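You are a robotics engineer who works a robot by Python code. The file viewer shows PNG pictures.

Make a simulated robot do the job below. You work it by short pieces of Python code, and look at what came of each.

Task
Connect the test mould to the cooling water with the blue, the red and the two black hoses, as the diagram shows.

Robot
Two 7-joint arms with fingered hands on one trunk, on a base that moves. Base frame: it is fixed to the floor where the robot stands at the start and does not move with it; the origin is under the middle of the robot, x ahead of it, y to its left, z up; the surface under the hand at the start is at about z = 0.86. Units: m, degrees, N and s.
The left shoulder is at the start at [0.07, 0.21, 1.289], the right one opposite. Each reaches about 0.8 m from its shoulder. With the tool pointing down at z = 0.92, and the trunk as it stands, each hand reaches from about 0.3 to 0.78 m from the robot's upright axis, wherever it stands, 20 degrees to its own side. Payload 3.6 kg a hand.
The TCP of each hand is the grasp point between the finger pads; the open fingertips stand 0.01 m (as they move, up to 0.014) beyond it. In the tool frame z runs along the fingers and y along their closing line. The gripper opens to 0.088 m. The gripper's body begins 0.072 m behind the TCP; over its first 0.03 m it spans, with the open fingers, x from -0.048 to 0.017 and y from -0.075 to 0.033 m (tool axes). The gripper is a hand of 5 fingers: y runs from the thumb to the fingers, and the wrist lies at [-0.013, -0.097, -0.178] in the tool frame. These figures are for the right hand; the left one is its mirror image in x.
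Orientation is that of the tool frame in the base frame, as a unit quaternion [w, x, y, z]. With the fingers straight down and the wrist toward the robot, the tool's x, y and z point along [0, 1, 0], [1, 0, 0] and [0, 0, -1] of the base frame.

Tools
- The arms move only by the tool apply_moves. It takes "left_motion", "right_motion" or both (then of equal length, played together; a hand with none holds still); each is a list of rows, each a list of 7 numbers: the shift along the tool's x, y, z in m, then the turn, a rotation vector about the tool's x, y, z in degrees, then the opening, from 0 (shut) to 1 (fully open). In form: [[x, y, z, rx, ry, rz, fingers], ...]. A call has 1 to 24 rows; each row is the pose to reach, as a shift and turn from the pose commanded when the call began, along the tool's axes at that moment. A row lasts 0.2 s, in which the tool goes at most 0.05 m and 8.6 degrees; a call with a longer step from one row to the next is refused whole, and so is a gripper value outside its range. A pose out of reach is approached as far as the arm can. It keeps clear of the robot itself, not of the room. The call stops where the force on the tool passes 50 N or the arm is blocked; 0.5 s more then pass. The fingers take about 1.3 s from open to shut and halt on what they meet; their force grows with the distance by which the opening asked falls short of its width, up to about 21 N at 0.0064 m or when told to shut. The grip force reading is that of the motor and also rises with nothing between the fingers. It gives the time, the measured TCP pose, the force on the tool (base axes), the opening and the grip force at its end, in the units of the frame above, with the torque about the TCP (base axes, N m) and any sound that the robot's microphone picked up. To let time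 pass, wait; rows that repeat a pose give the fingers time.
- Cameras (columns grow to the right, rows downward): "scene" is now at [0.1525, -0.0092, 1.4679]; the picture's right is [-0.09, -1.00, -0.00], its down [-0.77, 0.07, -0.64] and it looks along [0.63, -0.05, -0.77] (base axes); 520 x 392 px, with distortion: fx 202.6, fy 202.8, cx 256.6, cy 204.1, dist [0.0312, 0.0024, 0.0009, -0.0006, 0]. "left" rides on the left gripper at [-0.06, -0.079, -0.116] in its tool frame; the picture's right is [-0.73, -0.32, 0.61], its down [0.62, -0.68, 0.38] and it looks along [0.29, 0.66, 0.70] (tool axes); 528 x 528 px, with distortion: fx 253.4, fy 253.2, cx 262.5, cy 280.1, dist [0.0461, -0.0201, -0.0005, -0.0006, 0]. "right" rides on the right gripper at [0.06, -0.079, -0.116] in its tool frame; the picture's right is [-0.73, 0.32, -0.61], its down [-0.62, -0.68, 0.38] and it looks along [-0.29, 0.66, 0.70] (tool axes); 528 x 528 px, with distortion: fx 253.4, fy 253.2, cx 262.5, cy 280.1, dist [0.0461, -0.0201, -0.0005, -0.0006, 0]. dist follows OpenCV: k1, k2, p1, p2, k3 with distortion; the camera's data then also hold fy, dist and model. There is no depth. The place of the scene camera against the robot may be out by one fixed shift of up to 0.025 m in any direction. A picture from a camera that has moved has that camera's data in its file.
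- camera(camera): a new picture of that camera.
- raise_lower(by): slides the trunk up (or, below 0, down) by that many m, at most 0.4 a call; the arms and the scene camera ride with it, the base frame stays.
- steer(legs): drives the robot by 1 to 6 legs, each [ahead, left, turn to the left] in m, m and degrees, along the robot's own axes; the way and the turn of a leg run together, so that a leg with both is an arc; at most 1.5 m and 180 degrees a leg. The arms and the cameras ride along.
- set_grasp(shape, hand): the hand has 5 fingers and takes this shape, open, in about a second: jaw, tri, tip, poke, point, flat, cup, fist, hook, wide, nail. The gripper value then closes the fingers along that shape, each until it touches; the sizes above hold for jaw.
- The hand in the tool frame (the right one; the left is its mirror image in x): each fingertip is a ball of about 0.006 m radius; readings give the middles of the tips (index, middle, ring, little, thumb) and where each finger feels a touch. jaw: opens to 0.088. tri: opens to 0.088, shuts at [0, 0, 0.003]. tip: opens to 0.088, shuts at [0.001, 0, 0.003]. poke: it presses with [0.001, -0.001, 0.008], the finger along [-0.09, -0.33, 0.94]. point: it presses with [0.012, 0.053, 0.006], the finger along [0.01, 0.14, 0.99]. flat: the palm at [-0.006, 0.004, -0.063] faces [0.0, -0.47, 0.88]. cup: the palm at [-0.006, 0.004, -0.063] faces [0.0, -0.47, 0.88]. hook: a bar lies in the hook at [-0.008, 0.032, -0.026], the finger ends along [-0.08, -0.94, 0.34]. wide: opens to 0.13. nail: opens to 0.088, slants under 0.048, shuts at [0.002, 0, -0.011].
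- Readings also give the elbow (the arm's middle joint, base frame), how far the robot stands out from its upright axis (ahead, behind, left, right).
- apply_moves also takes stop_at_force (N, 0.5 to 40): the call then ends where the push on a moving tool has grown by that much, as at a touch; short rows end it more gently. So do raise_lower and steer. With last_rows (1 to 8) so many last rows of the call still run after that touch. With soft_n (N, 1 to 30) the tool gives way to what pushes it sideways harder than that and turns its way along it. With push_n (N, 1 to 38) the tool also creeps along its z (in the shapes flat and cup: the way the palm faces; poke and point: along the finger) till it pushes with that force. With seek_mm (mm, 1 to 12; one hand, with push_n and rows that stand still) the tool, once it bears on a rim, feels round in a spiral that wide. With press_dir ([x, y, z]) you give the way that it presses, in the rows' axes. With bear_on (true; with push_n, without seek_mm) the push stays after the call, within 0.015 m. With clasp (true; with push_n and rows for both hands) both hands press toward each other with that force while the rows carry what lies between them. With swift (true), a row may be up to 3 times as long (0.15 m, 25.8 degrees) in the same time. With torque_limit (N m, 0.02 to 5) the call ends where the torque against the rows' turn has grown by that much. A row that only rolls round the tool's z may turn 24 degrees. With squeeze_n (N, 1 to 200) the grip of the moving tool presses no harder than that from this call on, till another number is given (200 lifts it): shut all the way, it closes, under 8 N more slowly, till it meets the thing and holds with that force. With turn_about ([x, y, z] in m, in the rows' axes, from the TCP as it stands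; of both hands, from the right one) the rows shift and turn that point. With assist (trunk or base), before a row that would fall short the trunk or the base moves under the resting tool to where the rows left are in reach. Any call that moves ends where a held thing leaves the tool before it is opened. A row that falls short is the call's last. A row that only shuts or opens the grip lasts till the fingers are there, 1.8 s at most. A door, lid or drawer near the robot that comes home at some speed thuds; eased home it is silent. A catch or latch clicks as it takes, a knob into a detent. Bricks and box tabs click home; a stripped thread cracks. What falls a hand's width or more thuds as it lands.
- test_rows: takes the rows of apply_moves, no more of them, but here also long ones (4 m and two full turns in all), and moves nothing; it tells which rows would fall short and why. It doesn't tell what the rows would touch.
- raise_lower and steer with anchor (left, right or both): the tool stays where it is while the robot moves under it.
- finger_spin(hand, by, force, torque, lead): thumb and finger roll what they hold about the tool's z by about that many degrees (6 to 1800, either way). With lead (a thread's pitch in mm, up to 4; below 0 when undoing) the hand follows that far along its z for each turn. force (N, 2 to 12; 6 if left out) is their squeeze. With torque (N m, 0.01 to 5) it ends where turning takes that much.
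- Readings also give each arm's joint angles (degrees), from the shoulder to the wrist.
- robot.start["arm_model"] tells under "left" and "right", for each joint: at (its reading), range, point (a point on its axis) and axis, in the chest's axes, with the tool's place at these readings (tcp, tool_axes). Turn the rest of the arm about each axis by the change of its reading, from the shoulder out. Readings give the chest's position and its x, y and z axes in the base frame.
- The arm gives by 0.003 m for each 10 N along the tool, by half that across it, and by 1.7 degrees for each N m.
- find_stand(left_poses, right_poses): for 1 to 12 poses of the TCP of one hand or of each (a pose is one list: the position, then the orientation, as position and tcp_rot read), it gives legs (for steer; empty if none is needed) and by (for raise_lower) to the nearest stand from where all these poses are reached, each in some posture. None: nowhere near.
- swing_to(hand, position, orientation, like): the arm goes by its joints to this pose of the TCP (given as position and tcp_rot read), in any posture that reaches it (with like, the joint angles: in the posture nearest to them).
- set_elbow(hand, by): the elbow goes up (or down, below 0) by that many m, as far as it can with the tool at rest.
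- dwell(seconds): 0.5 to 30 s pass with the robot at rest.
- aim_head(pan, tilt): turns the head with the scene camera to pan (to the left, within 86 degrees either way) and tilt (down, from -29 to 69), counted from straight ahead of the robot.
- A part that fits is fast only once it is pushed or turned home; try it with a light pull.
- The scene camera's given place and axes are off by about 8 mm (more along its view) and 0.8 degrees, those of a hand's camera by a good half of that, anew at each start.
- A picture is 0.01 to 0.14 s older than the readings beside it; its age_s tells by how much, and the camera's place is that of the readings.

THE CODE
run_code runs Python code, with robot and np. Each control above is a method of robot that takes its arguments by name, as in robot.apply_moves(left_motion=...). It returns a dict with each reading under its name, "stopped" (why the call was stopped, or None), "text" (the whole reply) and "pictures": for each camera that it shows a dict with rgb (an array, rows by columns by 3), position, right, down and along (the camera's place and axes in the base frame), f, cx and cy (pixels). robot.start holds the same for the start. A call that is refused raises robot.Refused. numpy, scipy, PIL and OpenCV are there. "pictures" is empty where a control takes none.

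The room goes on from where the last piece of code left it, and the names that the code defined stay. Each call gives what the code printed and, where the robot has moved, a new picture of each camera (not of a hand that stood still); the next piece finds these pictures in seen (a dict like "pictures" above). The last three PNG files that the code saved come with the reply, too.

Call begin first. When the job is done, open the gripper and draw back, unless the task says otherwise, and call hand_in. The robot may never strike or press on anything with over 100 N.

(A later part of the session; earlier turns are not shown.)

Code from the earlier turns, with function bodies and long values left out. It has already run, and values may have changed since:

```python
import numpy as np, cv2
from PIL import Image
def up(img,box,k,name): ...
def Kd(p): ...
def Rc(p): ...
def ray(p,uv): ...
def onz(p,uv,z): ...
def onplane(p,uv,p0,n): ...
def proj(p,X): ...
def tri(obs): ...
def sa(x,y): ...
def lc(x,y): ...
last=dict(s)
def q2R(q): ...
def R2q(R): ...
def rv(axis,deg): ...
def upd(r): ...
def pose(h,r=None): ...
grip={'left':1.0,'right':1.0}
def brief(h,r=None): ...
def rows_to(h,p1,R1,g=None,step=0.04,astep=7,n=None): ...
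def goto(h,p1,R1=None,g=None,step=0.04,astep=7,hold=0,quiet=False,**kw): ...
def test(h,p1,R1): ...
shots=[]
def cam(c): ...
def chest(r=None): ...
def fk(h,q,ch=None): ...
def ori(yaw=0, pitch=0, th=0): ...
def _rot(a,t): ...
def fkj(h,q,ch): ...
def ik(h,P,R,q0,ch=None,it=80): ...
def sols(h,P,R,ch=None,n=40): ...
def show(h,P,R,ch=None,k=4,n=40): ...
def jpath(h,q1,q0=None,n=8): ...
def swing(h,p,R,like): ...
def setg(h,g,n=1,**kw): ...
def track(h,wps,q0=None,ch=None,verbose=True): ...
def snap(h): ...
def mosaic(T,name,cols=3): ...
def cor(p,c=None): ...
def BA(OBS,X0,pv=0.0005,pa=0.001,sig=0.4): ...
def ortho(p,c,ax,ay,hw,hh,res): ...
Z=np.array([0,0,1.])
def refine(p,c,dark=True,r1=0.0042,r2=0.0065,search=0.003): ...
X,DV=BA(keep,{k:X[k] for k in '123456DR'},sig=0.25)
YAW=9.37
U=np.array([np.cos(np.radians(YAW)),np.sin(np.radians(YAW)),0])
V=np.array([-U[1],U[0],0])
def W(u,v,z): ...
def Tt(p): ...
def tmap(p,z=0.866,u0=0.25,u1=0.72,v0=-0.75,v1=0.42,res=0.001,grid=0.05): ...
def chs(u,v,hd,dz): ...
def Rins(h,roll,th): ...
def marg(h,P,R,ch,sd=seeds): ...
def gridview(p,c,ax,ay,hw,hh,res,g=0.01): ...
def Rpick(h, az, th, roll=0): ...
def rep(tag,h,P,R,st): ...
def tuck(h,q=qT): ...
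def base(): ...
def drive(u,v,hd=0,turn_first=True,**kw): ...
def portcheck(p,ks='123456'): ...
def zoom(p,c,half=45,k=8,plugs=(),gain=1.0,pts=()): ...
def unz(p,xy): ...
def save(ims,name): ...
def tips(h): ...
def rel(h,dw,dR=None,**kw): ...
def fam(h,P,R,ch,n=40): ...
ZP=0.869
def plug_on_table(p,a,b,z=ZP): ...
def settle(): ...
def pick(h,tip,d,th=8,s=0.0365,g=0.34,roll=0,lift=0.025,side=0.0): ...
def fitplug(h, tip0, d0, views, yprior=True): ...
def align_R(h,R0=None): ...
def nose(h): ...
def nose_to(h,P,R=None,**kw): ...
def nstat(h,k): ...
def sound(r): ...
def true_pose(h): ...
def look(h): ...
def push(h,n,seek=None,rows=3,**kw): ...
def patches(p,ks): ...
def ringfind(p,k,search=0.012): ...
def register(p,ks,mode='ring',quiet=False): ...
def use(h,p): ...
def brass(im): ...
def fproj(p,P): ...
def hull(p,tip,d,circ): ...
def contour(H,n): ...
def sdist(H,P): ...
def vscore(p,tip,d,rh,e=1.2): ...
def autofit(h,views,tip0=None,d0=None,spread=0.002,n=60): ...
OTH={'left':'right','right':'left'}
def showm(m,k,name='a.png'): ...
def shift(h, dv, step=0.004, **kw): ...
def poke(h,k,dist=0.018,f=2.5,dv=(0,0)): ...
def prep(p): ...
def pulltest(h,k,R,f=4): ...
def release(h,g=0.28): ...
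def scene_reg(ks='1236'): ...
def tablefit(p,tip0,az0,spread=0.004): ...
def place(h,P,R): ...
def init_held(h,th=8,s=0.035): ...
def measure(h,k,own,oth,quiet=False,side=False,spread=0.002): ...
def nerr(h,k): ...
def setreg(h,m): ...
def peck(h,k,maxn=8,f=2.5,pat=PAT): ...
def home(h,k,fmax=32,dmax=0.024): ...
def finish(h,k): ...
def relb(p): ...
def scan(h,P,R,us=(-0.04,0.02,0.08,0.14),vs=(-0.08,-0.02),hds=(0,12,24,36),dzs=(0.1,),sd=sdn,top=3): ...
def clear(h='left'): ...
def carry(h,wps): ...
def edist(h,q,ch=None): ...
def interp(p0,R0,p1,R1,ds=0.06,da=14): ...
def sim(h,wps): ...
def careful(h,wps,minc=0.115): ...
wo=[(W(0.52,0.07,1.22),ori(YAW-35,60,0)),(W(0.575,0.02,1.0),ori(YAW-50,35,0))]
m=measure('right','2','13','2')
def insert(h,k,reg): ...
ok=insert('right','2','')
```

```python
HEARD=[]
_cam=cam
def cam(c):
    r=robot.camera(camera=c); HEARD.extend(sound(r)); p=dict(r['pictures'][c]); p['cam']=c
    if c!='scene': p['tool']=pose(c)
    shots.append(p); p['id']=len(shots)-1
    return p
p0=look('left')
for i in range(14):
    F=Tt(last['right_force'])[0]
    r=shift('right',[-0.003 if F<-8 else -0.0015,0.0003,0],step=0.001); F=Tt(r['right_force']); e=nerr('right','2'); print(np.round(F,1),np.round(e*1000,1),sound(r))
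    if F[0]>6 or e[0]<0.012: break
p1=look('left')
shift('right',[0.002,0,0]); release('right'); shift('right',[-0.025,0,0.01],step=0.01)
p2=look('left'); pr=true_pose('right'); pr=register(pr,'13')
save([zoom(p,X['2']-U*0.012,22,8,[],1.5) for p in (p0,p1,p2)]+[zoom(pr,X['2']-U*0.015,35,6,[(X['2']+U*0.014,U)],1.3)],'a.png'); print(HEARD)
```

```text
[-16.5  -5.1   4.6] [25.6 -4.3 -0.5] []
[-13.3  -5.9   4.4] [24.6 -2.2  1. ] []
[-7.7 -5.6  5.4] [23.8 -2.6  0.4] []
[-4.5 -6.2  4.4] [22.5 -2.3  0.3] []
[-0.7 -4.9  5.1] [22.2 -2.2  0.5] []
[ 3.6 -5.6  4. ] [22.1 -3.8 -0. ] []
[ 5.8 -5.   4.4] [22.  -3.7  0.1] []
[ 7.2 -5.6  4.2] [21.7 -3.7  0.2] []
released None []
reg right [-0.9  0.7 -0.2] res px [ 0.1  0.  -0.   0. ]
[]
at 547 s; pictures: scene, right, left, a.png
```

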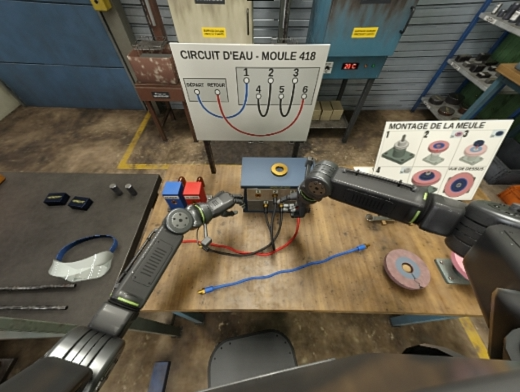

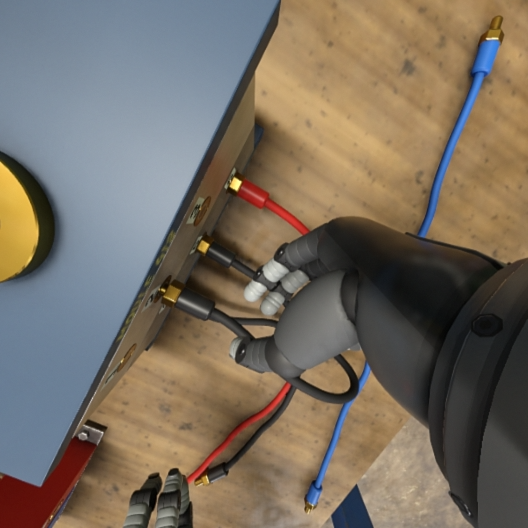

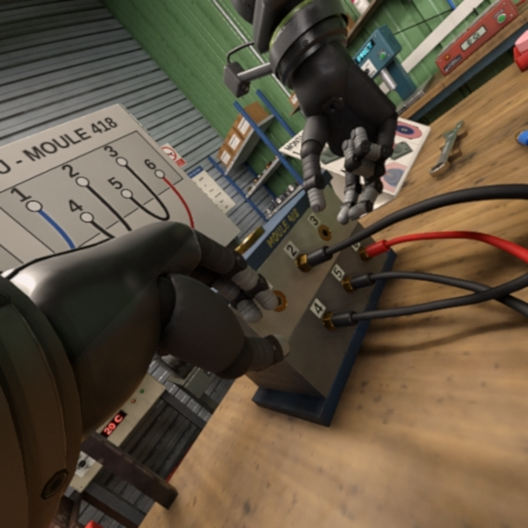

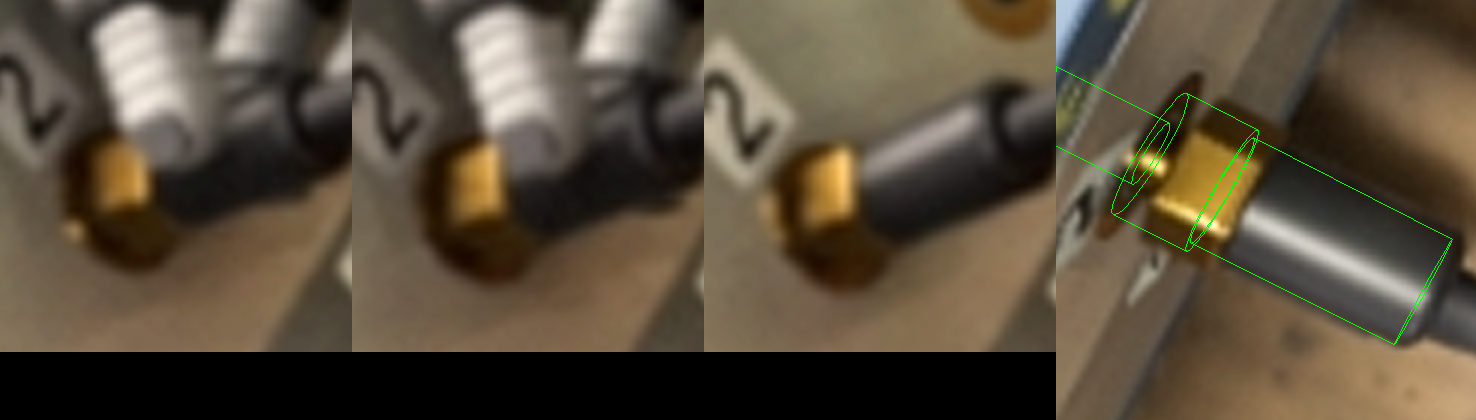

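```python
goto('right',W(0.585,-0.125,1.0),Rins('right',36,8),quiet=True); pr=register(look('right'),'13')
def topview(p,k,res=0.00015):
    t=cv2.convertScaleAbs(ortho(p,X[k]-U*0.018,-V,-U,0.016,0.032,res),alpha=1.4)
    for s_ in (0,0.009,0.033):
        y=int(round((0.032-0.018+s_)/res)); cv2.line(t,(0,y),(25,y),(0,255,0),1); cv2.line(t,(t.shape[1]-25,y),(t.shape[1],y),(0,255,0),1)
    cv2.putText(t,k,(3,14),0,0.5,(255,255,0),1); return t
save([topview(pr,k) for k in '2456']+[zoom(p2,X['2']-U*0.012,26,8,[(X['2']+U*0.0105,U)],1.5)],'a.png')
```

```text
reg right [-0.5  0.2  0.8] res px [ 0.   0.1  0.  -0.1]
at 548 s; pictures: scene, right, a.png
```

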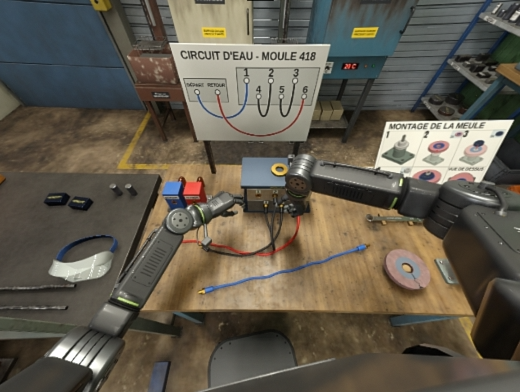

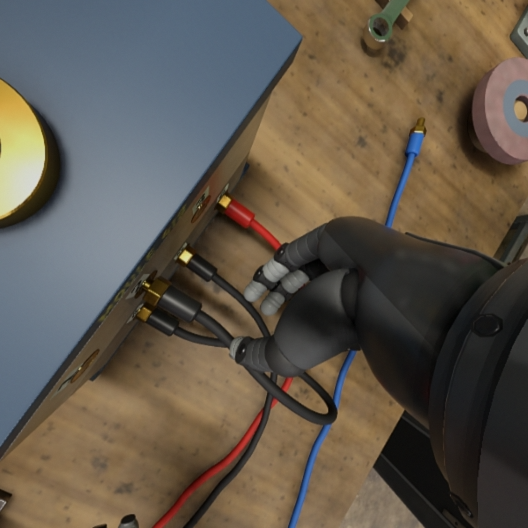

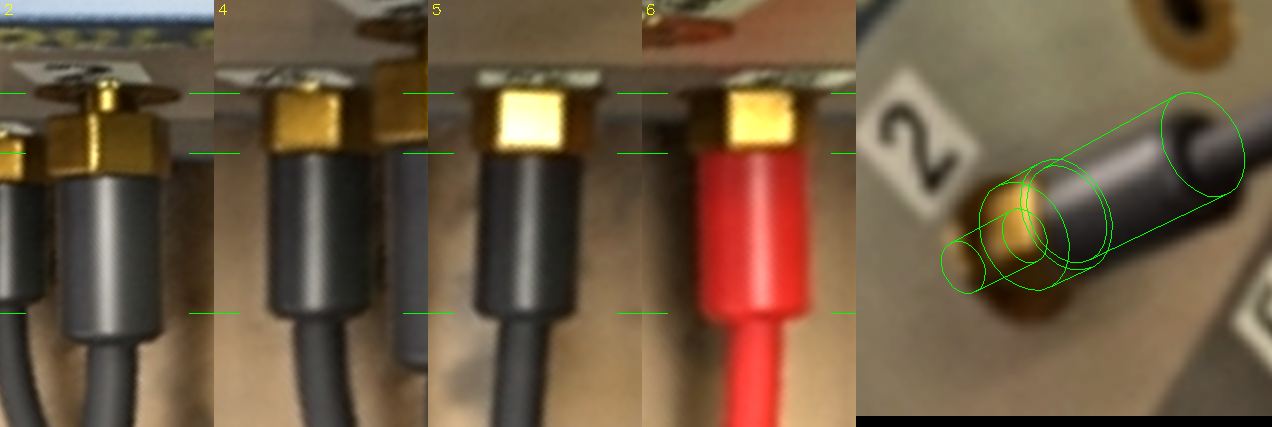

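```python
shift('right',[0,0,0.025],step=0.015)
upd(robot.set_grasp(shape='tip',hand='right')); setg('right',0.27,3)
def heard(r):
    s_=sound(r)+HEARD[:]; HEARD.clear(); return s_
def shoulder(h,k,out,roll=48,th=10,fmax=30):
    R=Rins(h,roll,th); P=X[k]-U*(0.033+out+0.009)-R@np.array([0,-0.0005,0.002])-Z*0.001
    goto(h,P-R[:,2]*0.025,R,step=0.012,quiet=True); look(h)
    r=goto(h,P,R,step=0.003,stop_at_force=4,quiet=True); look(h); e=Tt(P-pose(h)[0]); print('off',e*1000,r['stopped'])
    if np.linalg.norm(e[1:])>0.0012: shift(h,[0,e[1],e[2]])
    r=setg(h,0,3,squeeze_n=15); print('grip',r[h+'_grip_width'],np.round(Tt(r[h+'_force']),1),r.get(h+'_touch'))
    p0=look(h)['tool'][0]
    for i in range(16):
        F=Tt(last[h+'_force']); lat=np.where(np.abs(F[1:])>1.5,np.clip(F[1:]*0.00025,-0.001,0.001),0)
        r=shift(h,[0.002,lat[0],lat[1]],step=0.001); p=true_pose(h)['tool'][0]; s_=heard(r); F=Tt(r[h+'_force'])
        print('  push',np.round(Tt(p-p0)*1000,1),'F',np.round(F,1),'w',r[h+'_grip_width'],s_,r['stopped'] or '')
        if s_: return True
        if r['stopped'] or -F[0]>fmax or Tt(p-p0)[0]>0.018: return False
    return False
ok=shoulder('right','2',0.0033); print(ok)
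pl=look('left'); save([zoom(pl,X['2']-U*0.02,30,8,[],1.5)],'a.png')
```

```text
off [-0.1929  0.372   1.2433] None
grip 0.0 [-1.1 -2.6  0.1] None
  push [0.6 0.8 1. ] F [-2.9 -0.8  0.8] w 0.0 [] 
  push [1.4 1.8 0.7] F [-7.2 -1.4  1. ] w 0.0 [] 
  push [ 3.4  2.1 -0.1] F [-11.4  -1.6  -0.3] w 0.0 [] 
  push [1.9 2.1 0.6] F [-14.7  -1.9   1.1] w 0.0 [] 
  push [4.4 1.5 1. ] F [-15.   -1.4   0.1] w 0.0 [] 
  push [ 5.5  0.  -0.3] F [-16.2  -1.6   1.2] w 0.0 ['heard: snap'] 
True
at 566 s; pictures: scene, right, a.png
```

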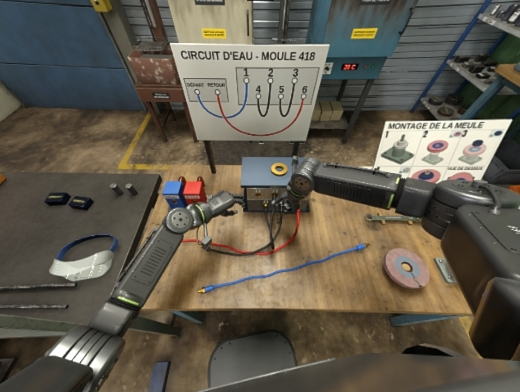

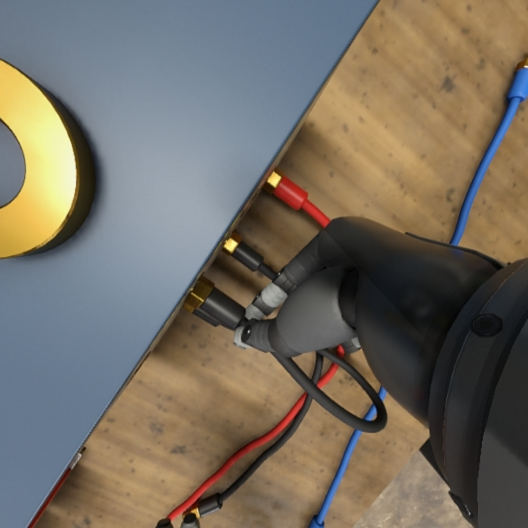

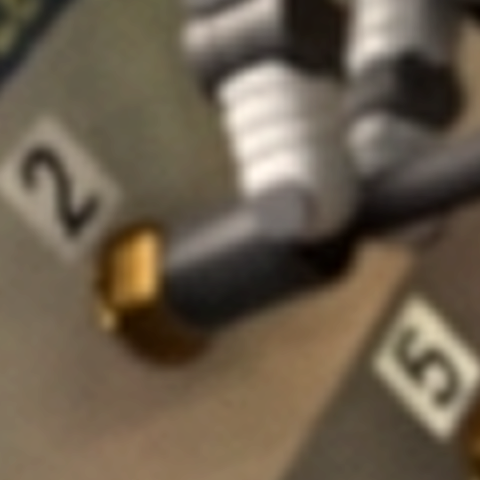

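```python
def finish(h,k,pullf=3.5):
    r=shift(h,[0.0015,0,0],step=0.001); print('seat',np.round(Tt(r[h+'_force']),1),heard(r)); p0=true_pose(h)['tool'][0]
    for i in range(14):
        F=Tt(last[h+'_force']); lat=np.where(np.abs(F[1:])>1.5,np.clip(F[1:]*0.00025,-0.001,0.001),0)
        r=shift(h,[-0.003 if F[0]<-8 else -0.0015,lat[0],lat[1]],step=0.001); F=Tt(r[h+'_force']); e=Tt(true_pose(h)['tool'][0]-p0); s_=heard(r)
        if F[0]>pullf or s_ or e[0]<-0.009: break
    print('pull',np.round(F,1),np.round(e*1000,1),s_)
    shift(h,[0.002,0,0]); release(h)
finish('right','2')
goto('right',W(0.585,-0.135,1.02),Rins('right',36,8),quiet=True)
upd(robot.set_grasp(shape='tri',hand='right')); setg('right',0.3,2)
pr=register(look('right'),'13'); save([topview(pr,k) for k in '2456'],'a.png')
```

```text
seat [-18.5  -2.3   0.5] []
pull [ 5.4  0.3 -0.4] [-1.5 -0.1  1.9] []
released None []
reg right [ 0.7 -0.2  1.2] res px [-0.1  0.   0.1 -0.1]
at 580 s; pictures: scene, right, a.png
```

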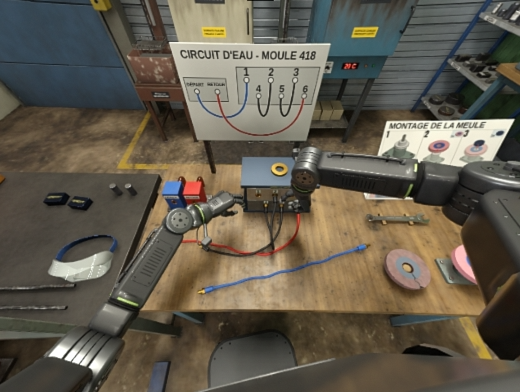

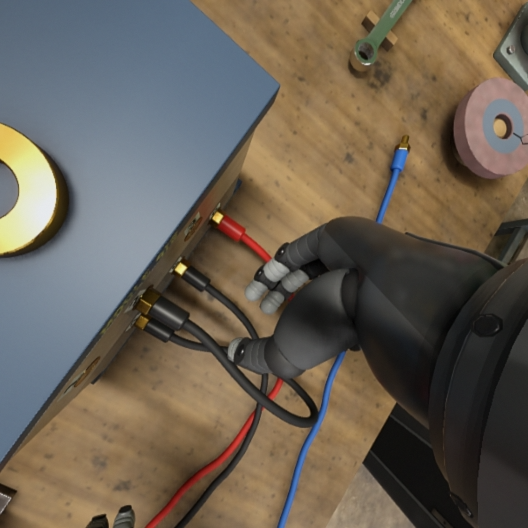

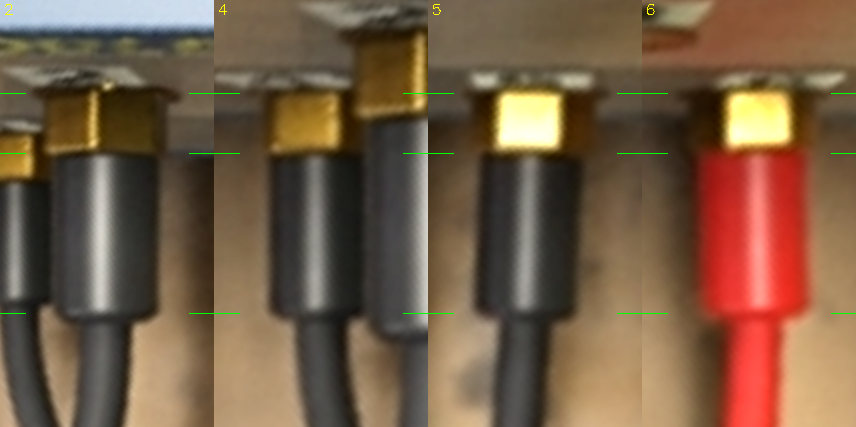

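```python
goto('right',W(0.52,-0.14,1.06),Rpick('right',30,8,40),quiet=True)
careful('left',[(W(0.50,0.08,1.02),ori(YAW-50,25,0))],0.125); pl=look('left')
def stow_left():
    p,T,pts,_=fkj('left',[3,13,-21,137,60,-12,2],chest()); u_,_,vt=np.linalg.svd(T)
    x,y,hd=last['robot x, y, heading']
    mid=np.array([x,y,0])+rv(Z,hd)@np.array([0.47,0.03,1.22])
    return careful('left',[(mid,ori(hd-45,60,0)),(p,u_@vt)],0.125)
stow_left(); print(last['stands out'])
goto('right',W(0.47,0.0,1.02),Rpick('right',60,8,30),quiet=True); pr=look('right')
c=scene_reg('13')
Image.fromarray(np.vstack([tmap(c,v0=-0.5,u0=0.3,u1=0.68),tmap(pr,v0=-0.5,u0=0.3,u1=0.68)])).save('a.png'); Image.fromarray(pl['rgb']).save('b.png')
```

```text
lowered elbow 0.184 [0.1168 0.2522 1.0926]
left p [0.4792 0.1616 1.0214] F [-0.2, -0.2, -0.4] T [0.01, 0.01, 0.0] w 0.0178 gf 0.0 q [3.0, 14.4, -15.9, 106.8, 57.8, -58.3, -47.6] stop None
  clear 0.184 [0.1168 0.2522 1.0926]
left p [0.4506 0.1155 1.3712] F [0.4, 0.0, -0.8] T [-0.01, -0.02, -0.04] w 0.0178 gf 0.1 q [1.2, 8.6, -18.8, 137.7, 64.6, -16.4, -4.6] stop None
  clear 0.229 [0.1125 0.2199 1.0848]
[0.504, 0.267, 0.308, 0.524]
at 595 s; pictures: scene, right, left, a.png, b.png
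```

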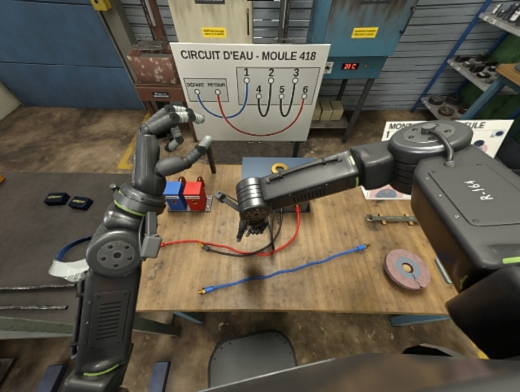

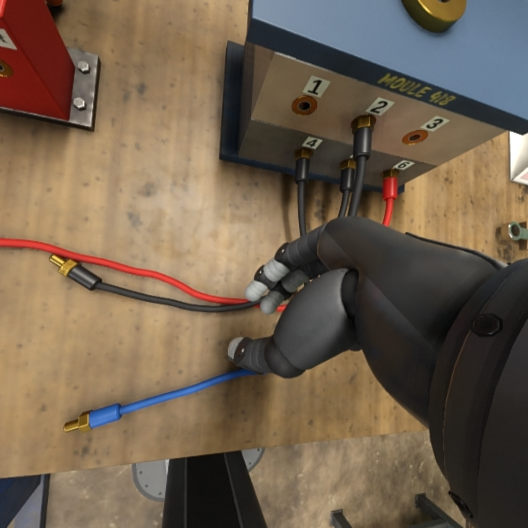

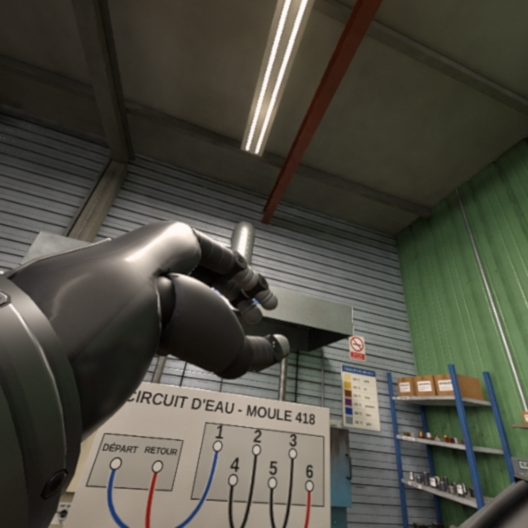

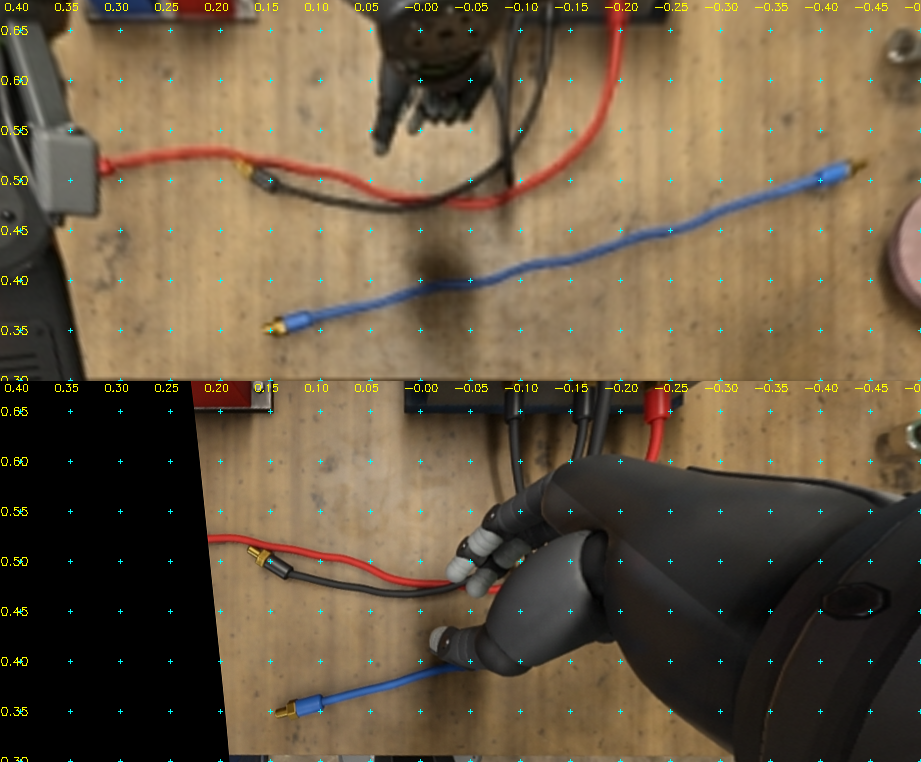

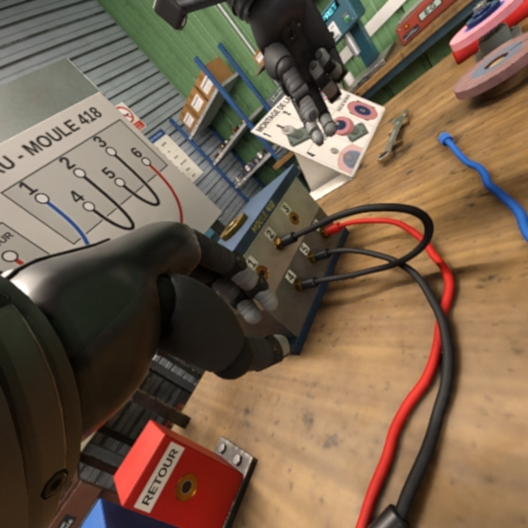

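```python
drive(-0.02,-0.03,15); clear()
R=Rpick('right',86,7)
goto('right',W(0.472,0.04,0.915),R,g=0.26); p=look('right')
save([tmap(p,u0=0.38,u1=0.58,v0=-0.05,v1=0.22,res=0.0005,grid=0.02)],'a.png')
```

```text
base [-0.0207 -0.0327 14.83  ] None elbows [0.0201 0.2421 1.084 ] [ 0.3983 -0.261   1.3259]
axis to partition 0.23 elbow [0.0199 0.2426 1.0864]
right p [0.4558 0.1161 0.9161] F [0.8, 0.4, 0.7] T [0.02, -0.01, 0.0] w 0.0231 gf 0.1 q [71.2, 18.2, -123.6, 91.6, 24.2, -65.2, 130.4] stop None
  !! err 0.0036 0.2 None
at 600 s; pictures: scene, right, left, a.png
```

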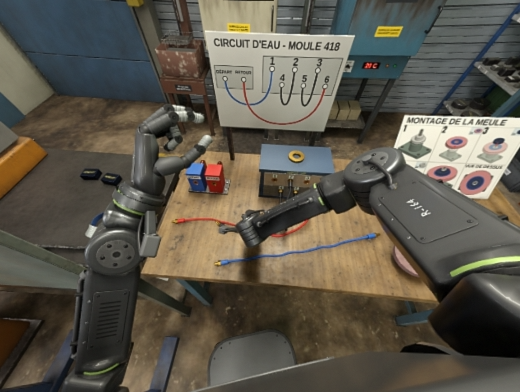

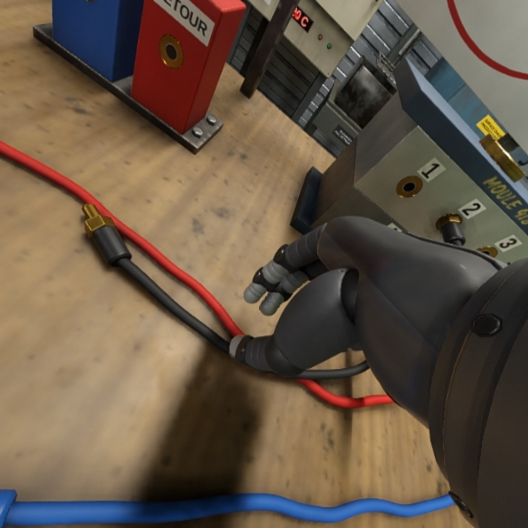

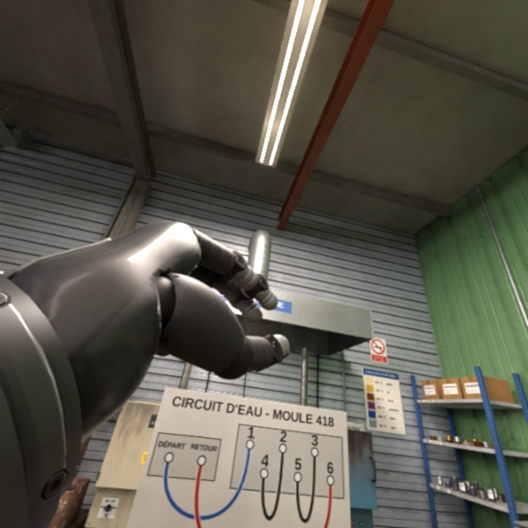

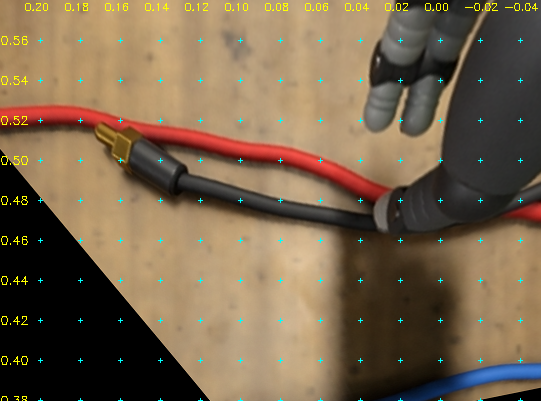

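```python
R=Rpick('right',80,6)
goto('right',W(0.4725,0.079,0.89),R,step=0.015,quiet=True); look('right')
r=goto('right',W(0.4725,0.079,0.865),R,step=0.002,stop_at_force=3,quiet=True); print(tips('right'),r.get('right_touch'))
if pose('right')[0][2]<0.875:
    r=setg('right',0,3,squeeze_n=5); print(r['right_grip_width'],r.get('right_touch'))
    shift('right',[0,0,0.002])
    p0,_=pose('right'); r=goto('right',W(0.425,0.06,p0[2]+0.001),Rpick('right',100,6),step=0.008,astep=4)
    setg('right',0.3,2); shift('right',[0,0,0.04],step=0.015)
goto('right',W(0.43,0.075,0.915),Rpick('right',85,8),quiet=True)
p=look('right'); save([tmap(p,u0=0.33,u1=0.55,v0=-0.05,v1=0.22,res=0.0005,grid=0.02)],'a.png')
```

```text
!! err 0.0064 0.4 stopped in row 13 (right hand): the force on the tool changed by as much as was asked; the commanded pose now lies on the row's line, as far along as the tool got
[[0.4911 0.0833 0.8692]
 [0.4883 0.0695 0.8673]
 [0.456  0.0826 0.8694]] [None, [-0.0107, 0.0163, 0.0102], None, None, None]
0.0 [None, [-0.01, 0.0028, 0.0103], None, None, None]
right p [0.4102 0.1303 0.8736] F [0.6, -0.5, 0.9] T [0.02, -0.04, 0.04] w 0.0 gf 3.2 q [62.0, 16.3, -121.6, 87.4, 13.3, -60.2, 122.4] stop None
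at 614 s; pictures: scene, right, a.png
```

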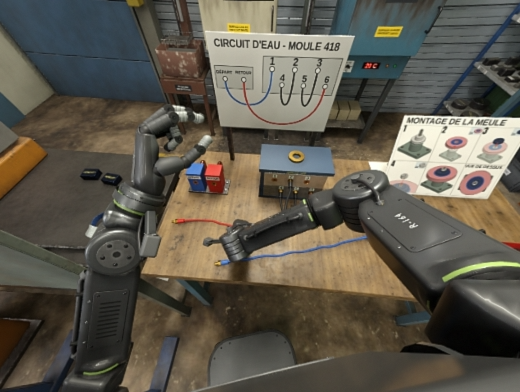

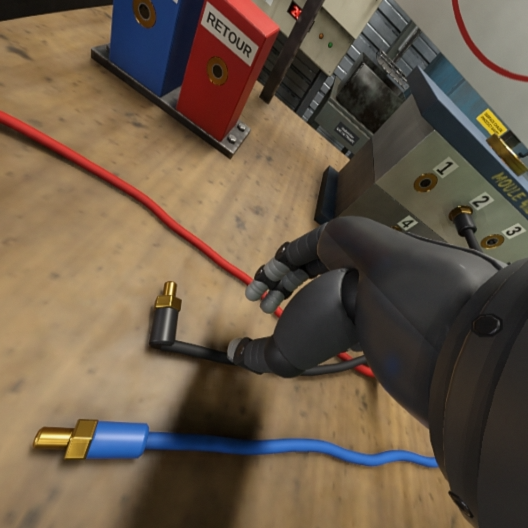

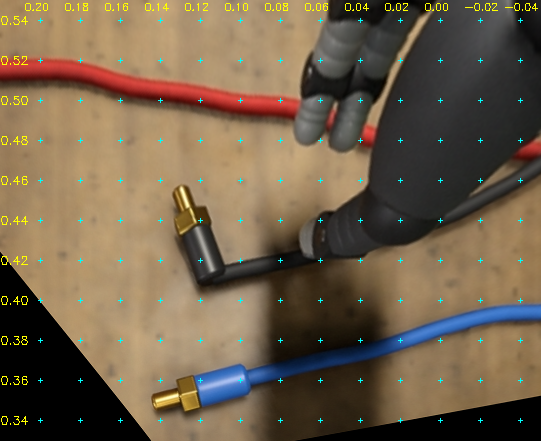

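```python
R=Rpick('right',90,6); setg('right',0.02,3,squeeze_n=5)
goto('right',W(0.447,0.095,0.89),R,step=0.015,quiet=True); look('right')
r=goto('right',W(0.447,0.095,0.8735),R,step=0.002,stop_at_force=3,quiet=True); print(tips('right'),r.get('right_touch'))
for u,v in [(0.446,0.125),(0.439,0.142),(0.431,0.152)]:
    r=goto('right',W(u,v,0.8735),R,step=0.005,stop_at_force=4,quiet=True)
    if r['stopped']: break
shift('right',[0.004,0,0.04],step=0.015)
goto('right',W(0.42,0.105,0.915),Rpick('right',85,8),g=0.3,quiet=True)
p=look('right'); save([tmap(p,u0=0.33,u1=0.55,v0=-0.05,v1=0.22,res=0.0005,grid=0.02)],'a.png')
```

```text
!! err 0.0037 0.2 None
[[0.4538 0.1006 0.8686]
 [0.4537 0.0874 0.8694]
 [0.4406 0.0937 0.8694]] None
at 627 s; pictures: scene, right, a.png
```

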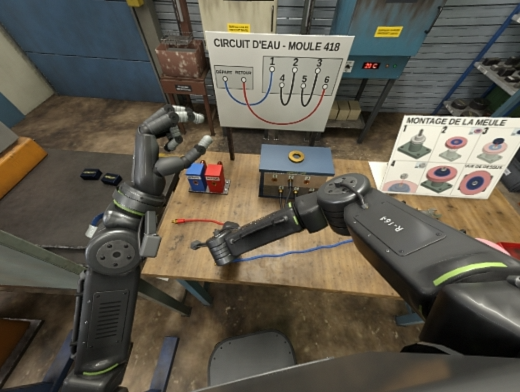

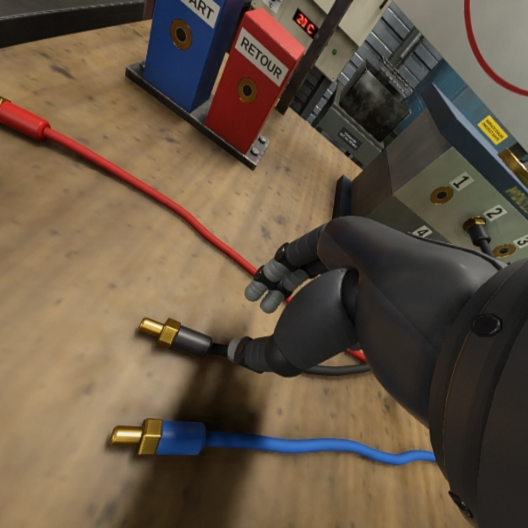

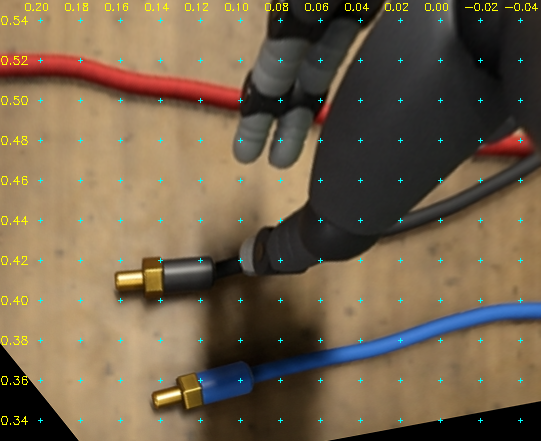

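```python
tip,d=tablefit(p,W(0.410,0.162,ZP),95)
ok=pick('right',tip+U*0.0006,d,s=0.0355,th=7,g=0.3)
if ok: setg('right',0,3,squeeze_n=16)
w1=[(W(0.39,0.03,0.90),Rpick('right',95,10,10)),(W(0.38,-0.07,0.925),Rpick('right',75,10,28)),(W(0.40,-0.15,0.975),Rpick('right',48,10,45)),(W(0.47,-0.18,0.99),Rpick('right',22,10,52))]
w2=[(W(0.57,-0.165,0.977),Rpick('right',2,12,52)),(W(0.63,-0.165,0.977),Rpick('right',2,12,52))]
q=track('right',w1)
for st in [(0.03,-0.05,5,0.1),(0.05,-0.05,0,0.1)]:
    print(st); track('right',w1[-1:]+w2,q,chs(*st))
```

```text
table plug [0.4087 0.1626 0.869 ] az 94.2 score 0.34
  !! err 0.0088 0.3 stopped in row 10 (right hand): the force on the tool changed by as much as was asked; the commanded pose now lies on the row's line, as far along as the tool got
[[0.4301 0.1363 0.8685]
 [0.431  0.1212 0.8669]
 [0.3928 0.1268 0.8678]] [None, [-0.0109, 0.0161, 0.0099], None, None, None]
right p [0.3862 0.1933 0.8701] F [0.8, 0.3, 3.6] T [0.02, -0.01, 0.0] w 0.0115 gf 7.4 q [58.2, 4.9, -117.6, 76.8, 18.0, -64.8, 123.1] stop None
[[0.4226 0.1355 0.8685]
 [0.4244 0.1224 0.8667]
 [0.4005 0.1274 0.8675]] [[0.0068, 0.0071, 0.0038], [-0.009, 0.0086, 0.0052], None, None, [0.0006, -0.0085, 0.0028]]
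right p [0.3859 0.1928 0.8934] F [-0.1, -0.1, 0.3] T [-0.01, 0.01, -0.03] w 0.011 gf 7.8 q [60.5, 6.8, -116.0, 82.4, 19.3, -68.0, 122.0] stop None
[[0.008, 0.0112, 0.003], [-0.0074, 0.0125, 0.0029], [-0.0213, -0.0047, -0.0553], [-0.0308, -0.0047, -0.0592], [0.0002, -0.012, 0.0026]] [[0.0075, 0.0077, 0.0024], [-0.0071, 0.008, 0.0018], None, None, [0.0006, -0.008, 0.0026]]
   [  63.   26. -118.  101.   21.  -61.  121.] m20 elb [ 0.41 -0.2   1.25] wr [0.33 0.03 1.09]
   [  67.   45. -115.  111.   42.  -56.  121.] m25 elb [ 0.41 -0.29  1.28] wr [ 0.38 -0.05  1.12]
   [  71.   65. -112.  112.   70.  -48.  116.] m32 elb [ 0.37 -0.38  1.33] wr [ 0.44 -0.15  1.17]
   [  71.   68. -108.  102.   85.  -43.  123.] m38 elb [ 0.37 -0.39  1.34] wr [ 0.5  -0.19  1.17]
(0.03, -0.05, 5, 0.1)
   [  72.   56. -109.  106.   77.  -46.  132.] m35 elb [ 0.39 -0.42  1.32] wr [ 0.5  -0.19  1.17]
   [  70.   45. -105.   89.   77.  -44.  150.] m22 elb [ 0.42 -0.37  1.3 ] wr [ 0.56 -0.15  1.16]
   [  70.   37. -102.   71.   89.  -46.  135.] m35 elb [ 0.43 -0.33  1.3 ] wr [ 0.61 -0.14  1.16]
(0.05, -0.05, 0, 0.1)
   [  72.   51. -109.  107.   75.  -48.  133.] m33 elb [ 0.39 -0.42  1.32] wr [ 0.5  -0.19  1.17]
   [  70.   40. -105.   89.   75.  -46.  151.] m21 elb [ 0.42 -0.37  1.3 ] wr [ 0.56 -0.15  1.16]
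   [  70.   32. -102.   71.   86.  -47.  136.] m34 elb [ 0.43 -0.33  1.29] wr [ 0.61 -0.14  1.16]
at 637 s; pictures: scene, right
```

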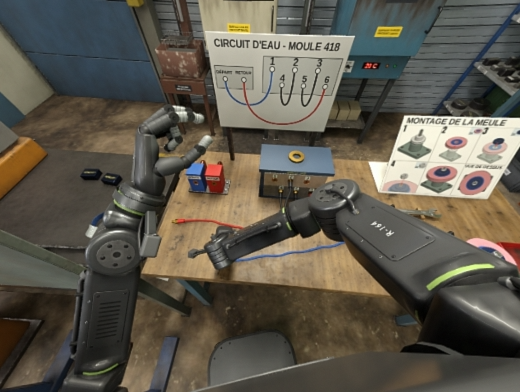

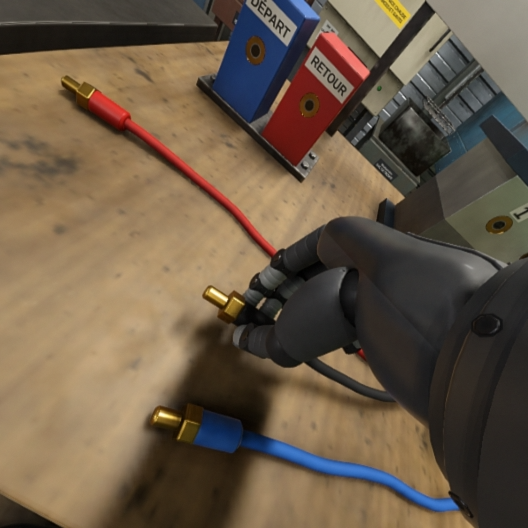

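```python
upd(robot.aim_head(pan=-20,tilt=58))
ims2=[]
for w in w1:
    if not carry('right',[w]): break
    c=cam('scene'); ims2.append(cv2.resize(c['rgb'][110:280,160:380],None,fx=3,fy=3,interpolation=cv2.INTER_CUBIC))
mosaic(ims2,'a.png',2)
```

```text
right p [0.3808 0.094  0.9009] F [-0.7, 0.2, -0.8] T [-0.02, 0.01, -0.04] w 0.0102 gf 15.6 q [63.8, 26.0, -118.1, 101.2, 21.2, -61.1, 121.9] stop None
[[0.0072, 0.0083, 0.0027], [-0.0081, 0.0079, 0.002], None, None, [0.0002, -0.0079, 0.0023]]
right p [ 0.385  -0.0081  0.9234] F [0.0, -0.1, -0.4] T [0.01, 0.0, -0.01] w 0.0102 gf 15.9 q [67.3, 45.3, -116.4, 111.2, 41.0, -55.4, 122.8] stop None
[[0.0072, 0.0078, 0.0022], [-0.0078, 0.008, 0.0022], None, None, [-0.0002, -0.0078, 0.0013]]
right p [ 0.419  -0.0832  0.9757] F [-0.5, -0.4, -0.3] T [-0.01, -0.05, 0.02] w 0.0093 gf 15.9 q [72.6, 65.2, -113.1, 113.2, 69.5, -48.3, 117.2] stop None
[[0.0086, 0.0067, 0.0025], [-0.0085, 0.0078, 0.0023], None, None, [0.0005, -0.008, 0.003]]
right p [ 0.4941 -0.1012  0.992 ] F [0.1, -0.4, -0.3] T [-0.03, 0.01, 0.01] w 0.0096 gf 16.0 q [73.0, 68.5, -109.6, 103.0, 84.9, -43.1, 123.2] stop None
[[0.0093, 0.0071, 0.0031], [-0.0078, 0.0081, 0.0016], None, None, [0.0006, -0.0081, 0.0019]]
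at 646 s; pictures: scene, right, a.png
```

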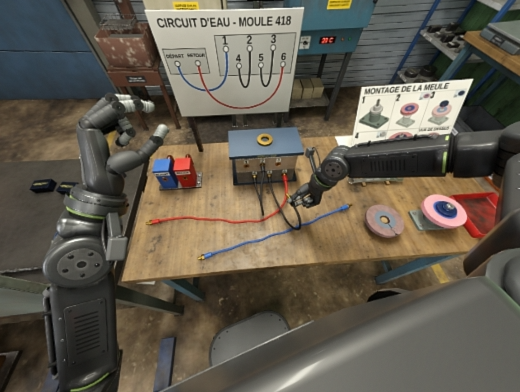

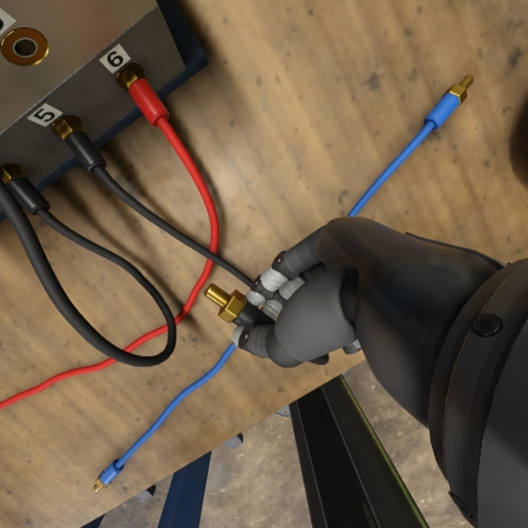

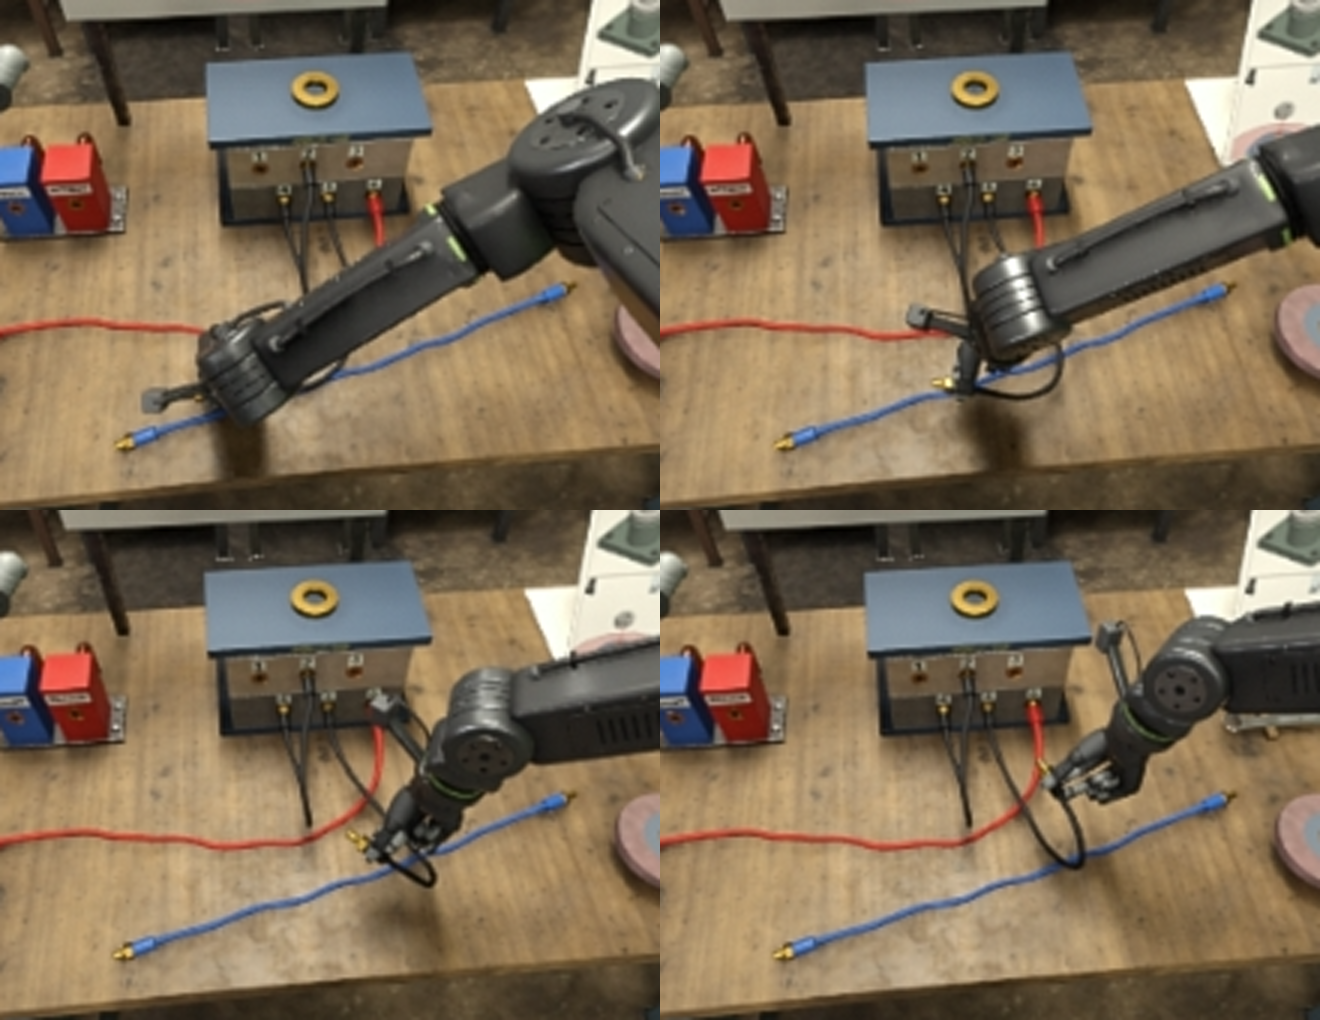

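```python
r=drive(0.055,-0.08,5,anchor='right'); clear()
carry('right',[(W(0.575,-0.165,0.977),Rpick('right',0,10,48))])
ok=careful('left',[(W(0.52,0.02,1.22),ori(YAW-35,60,0)),(W(0.575,-0.035,1.015),ori(YAW-50,33,0))],0.125)
init_held('right',s=0.0355,th=10)
nose_to('right',X['3']-U*0.032,R=pose('right')[1],step=0.01,quiet=True)
m=measure('right','3','13','3',spread=0.003)
nose_to('right',X['3']-U*0.028,step=0.005,quiet=True)
m=measure('right','3','13','3'); setreg('right',m); showm(m,'3'); brief('right')
```

```text
base [ 0.0535 -0.0735  5.13  ] None elbows [0.1392 0.1837 1.0856] [ 0.3505 -0.4975  1.3156]
axis to partition 0.268 elbow [0.1406 0.1831 1.0865]
right p [ 0.5943 -0.0699  0.9775] F [1.4, -0.6, 0.1] T [0.0, 0.02, -0.02] w 0.01 gf 16.3 q [70.5, 42.6, -104.6, 94.7, 68.8, -51.2, 161.7] stop None
[[0.0069, 0.0066, 0.002], [-0.008, 0.008, 0.0022], None, None, [0.0005, -0.0081, 0.0019]]
left p [0.5739 0.0602 1.0136] F [0.2, -0.8, 0.5] T [0.03, -0.03, -0.01] w 0.0178 gf 0.1 q [22.3, 26.7, -45.4, 92.4, 68.0, -24.6, -36.3] stop None
  clear 0.154 [0.2229 0.2679 1.134 ]
reg right [-0.1  0.1 -1.1] res px [ 0.1 -0.  -0.1 -0. ]
reg left [1.  0.5 1.4] res px [-0.2 -0. ]
fit [np.float64(0.41), np.float64(0.23)] tip tool [34.  -3.2  2.1] dir tool [ 0.994 -0.044  0.1  ]
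nose-port mm [-34.2  -2.5   5.3] dir [ 0.9965 -0.0285  0.079 ] F [ 0.2 -0.3 -0.7] w 0.0098 stop None
reg right [-0.6 -0.1 -0.5] res px [ 0.1 -0.  -0.   0. ]
reg left [0.9 0.4 1.5] res px [-0.2 -0. ]
fit [np.float64(0.41), np.float64(0.25)] tip tool [33.8 -2.8  2.5] dir tool [ 0.995 -0.038  0.091]
nose-port mm [-27.7  -0.5  -0.4] dir [ 0.9999 -0.0115  0.0024] F [ 0.4 -0.4 -0.2] w 0.0098 stop None
right p [ 0.6076 -0.0671  0.9745] F [0.5, -0.3, -0.2] T [0.0, 0.03, -0.03] w 0.0098 gf 16.3 q [70.7, 39.7, -103.1, 87.1, 78.4, -53.8, 151.7] stop None
at 663 s; pictures: scene, right, left, a.png
```

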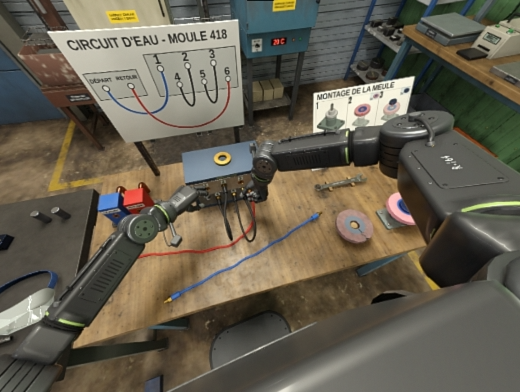

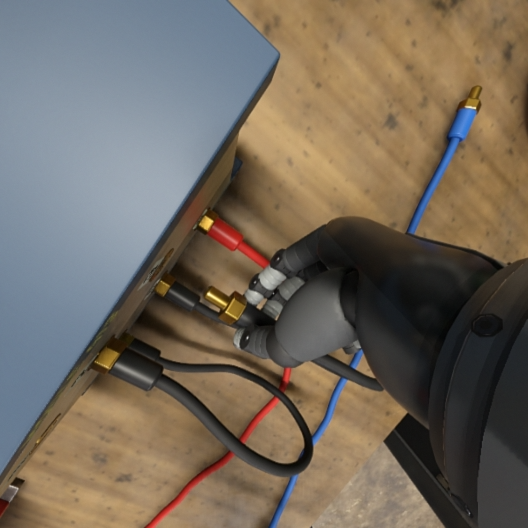

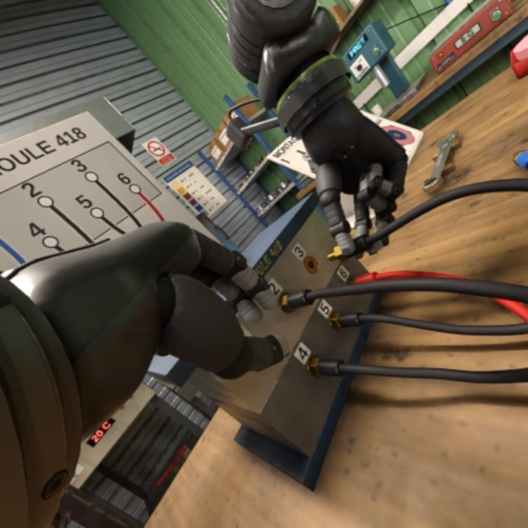

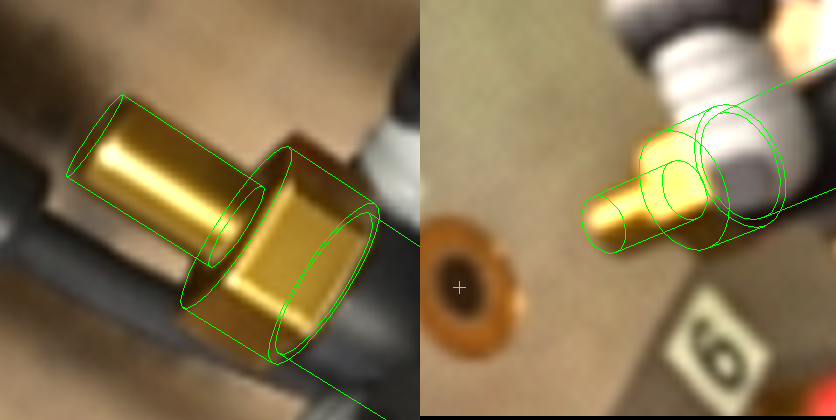

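```python
def home(h,k,fmax=22,dmax=0.0195):
    setg(h,0,2,squeeze_n=200); HEARD.clear()
    for i in range(16):
        F=Tt(last[h+'_force']); lat=np.where(np.abs(F[1:])>1.3,np.clip(F[1:]*0.00025,-0.001,0.001),0)
        r=shift(h,[0.002,lat[0],lat[1]],step=0.001); e=nerr(h,k); F=Tt(r[h+'_force']); s_=heard(r)
        print('  push',np.round(e*1000,1),'F',np.round(F,1),'w',r[h+'_grip_width'],s_,r['stopped'] or '')
        if any('snap' in x or 'click' in x for x in s_): return True
        if r['stopped'] or -F[0]>fmax or e[0]>dmax or (-F[0]>10 and e[0]<0.006): return False
    return False
ok=insert('right','3','')
```

```text
near [-2.1 -0.2 -0.8]
peck [0. 0.] -> [3.9 0.3 1. ] F [-0.9 -0.6  0. ] True
   on [ 7.2  0.6 -0.6] F [-3.  -0.1 -1.1] True
  push [7.6 1.1 0.9] F [-2.7  0.   0.6] w 0.0091 [] 
  push [ 8.7  0.4 -0. ] F [-4.6  0.5 -0.1] w 0.0091 [] 
  push [10.9 -0.6  0.5] F [-6.7  0.1 -0.5] w 0.0091 [] 
  push [11.2 -0.3 -0. ] F [-10.5  -0.7  -0.8] w 0.0091 [] 
  push [11.5 -0.3  0.4] F [-13.8  -1.2  -2. ] w 0.0086 [] 
  push [13.7 -1.  -0.3] F [-15.9   0.1  -2.4] w 0.0086 [] 
  push [13.9 -0.6 -0.9] F [-17.6  -1.1  -0.3] w 0.0077 [] 
  push [18.   1.4 -1.9] F [-12.9   3.4  -2.1] w 0.0071 [] 
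  push [19.1  2.1 -2.1] F [-13.5   2.1  -1.7] w 0.0075 [] 
  push [21.5  4.  -2.9] F [-12.8   3.5  -2.8] w 0.0081 [] 
False
at 682 s; pictures: scene, right, a.png
```

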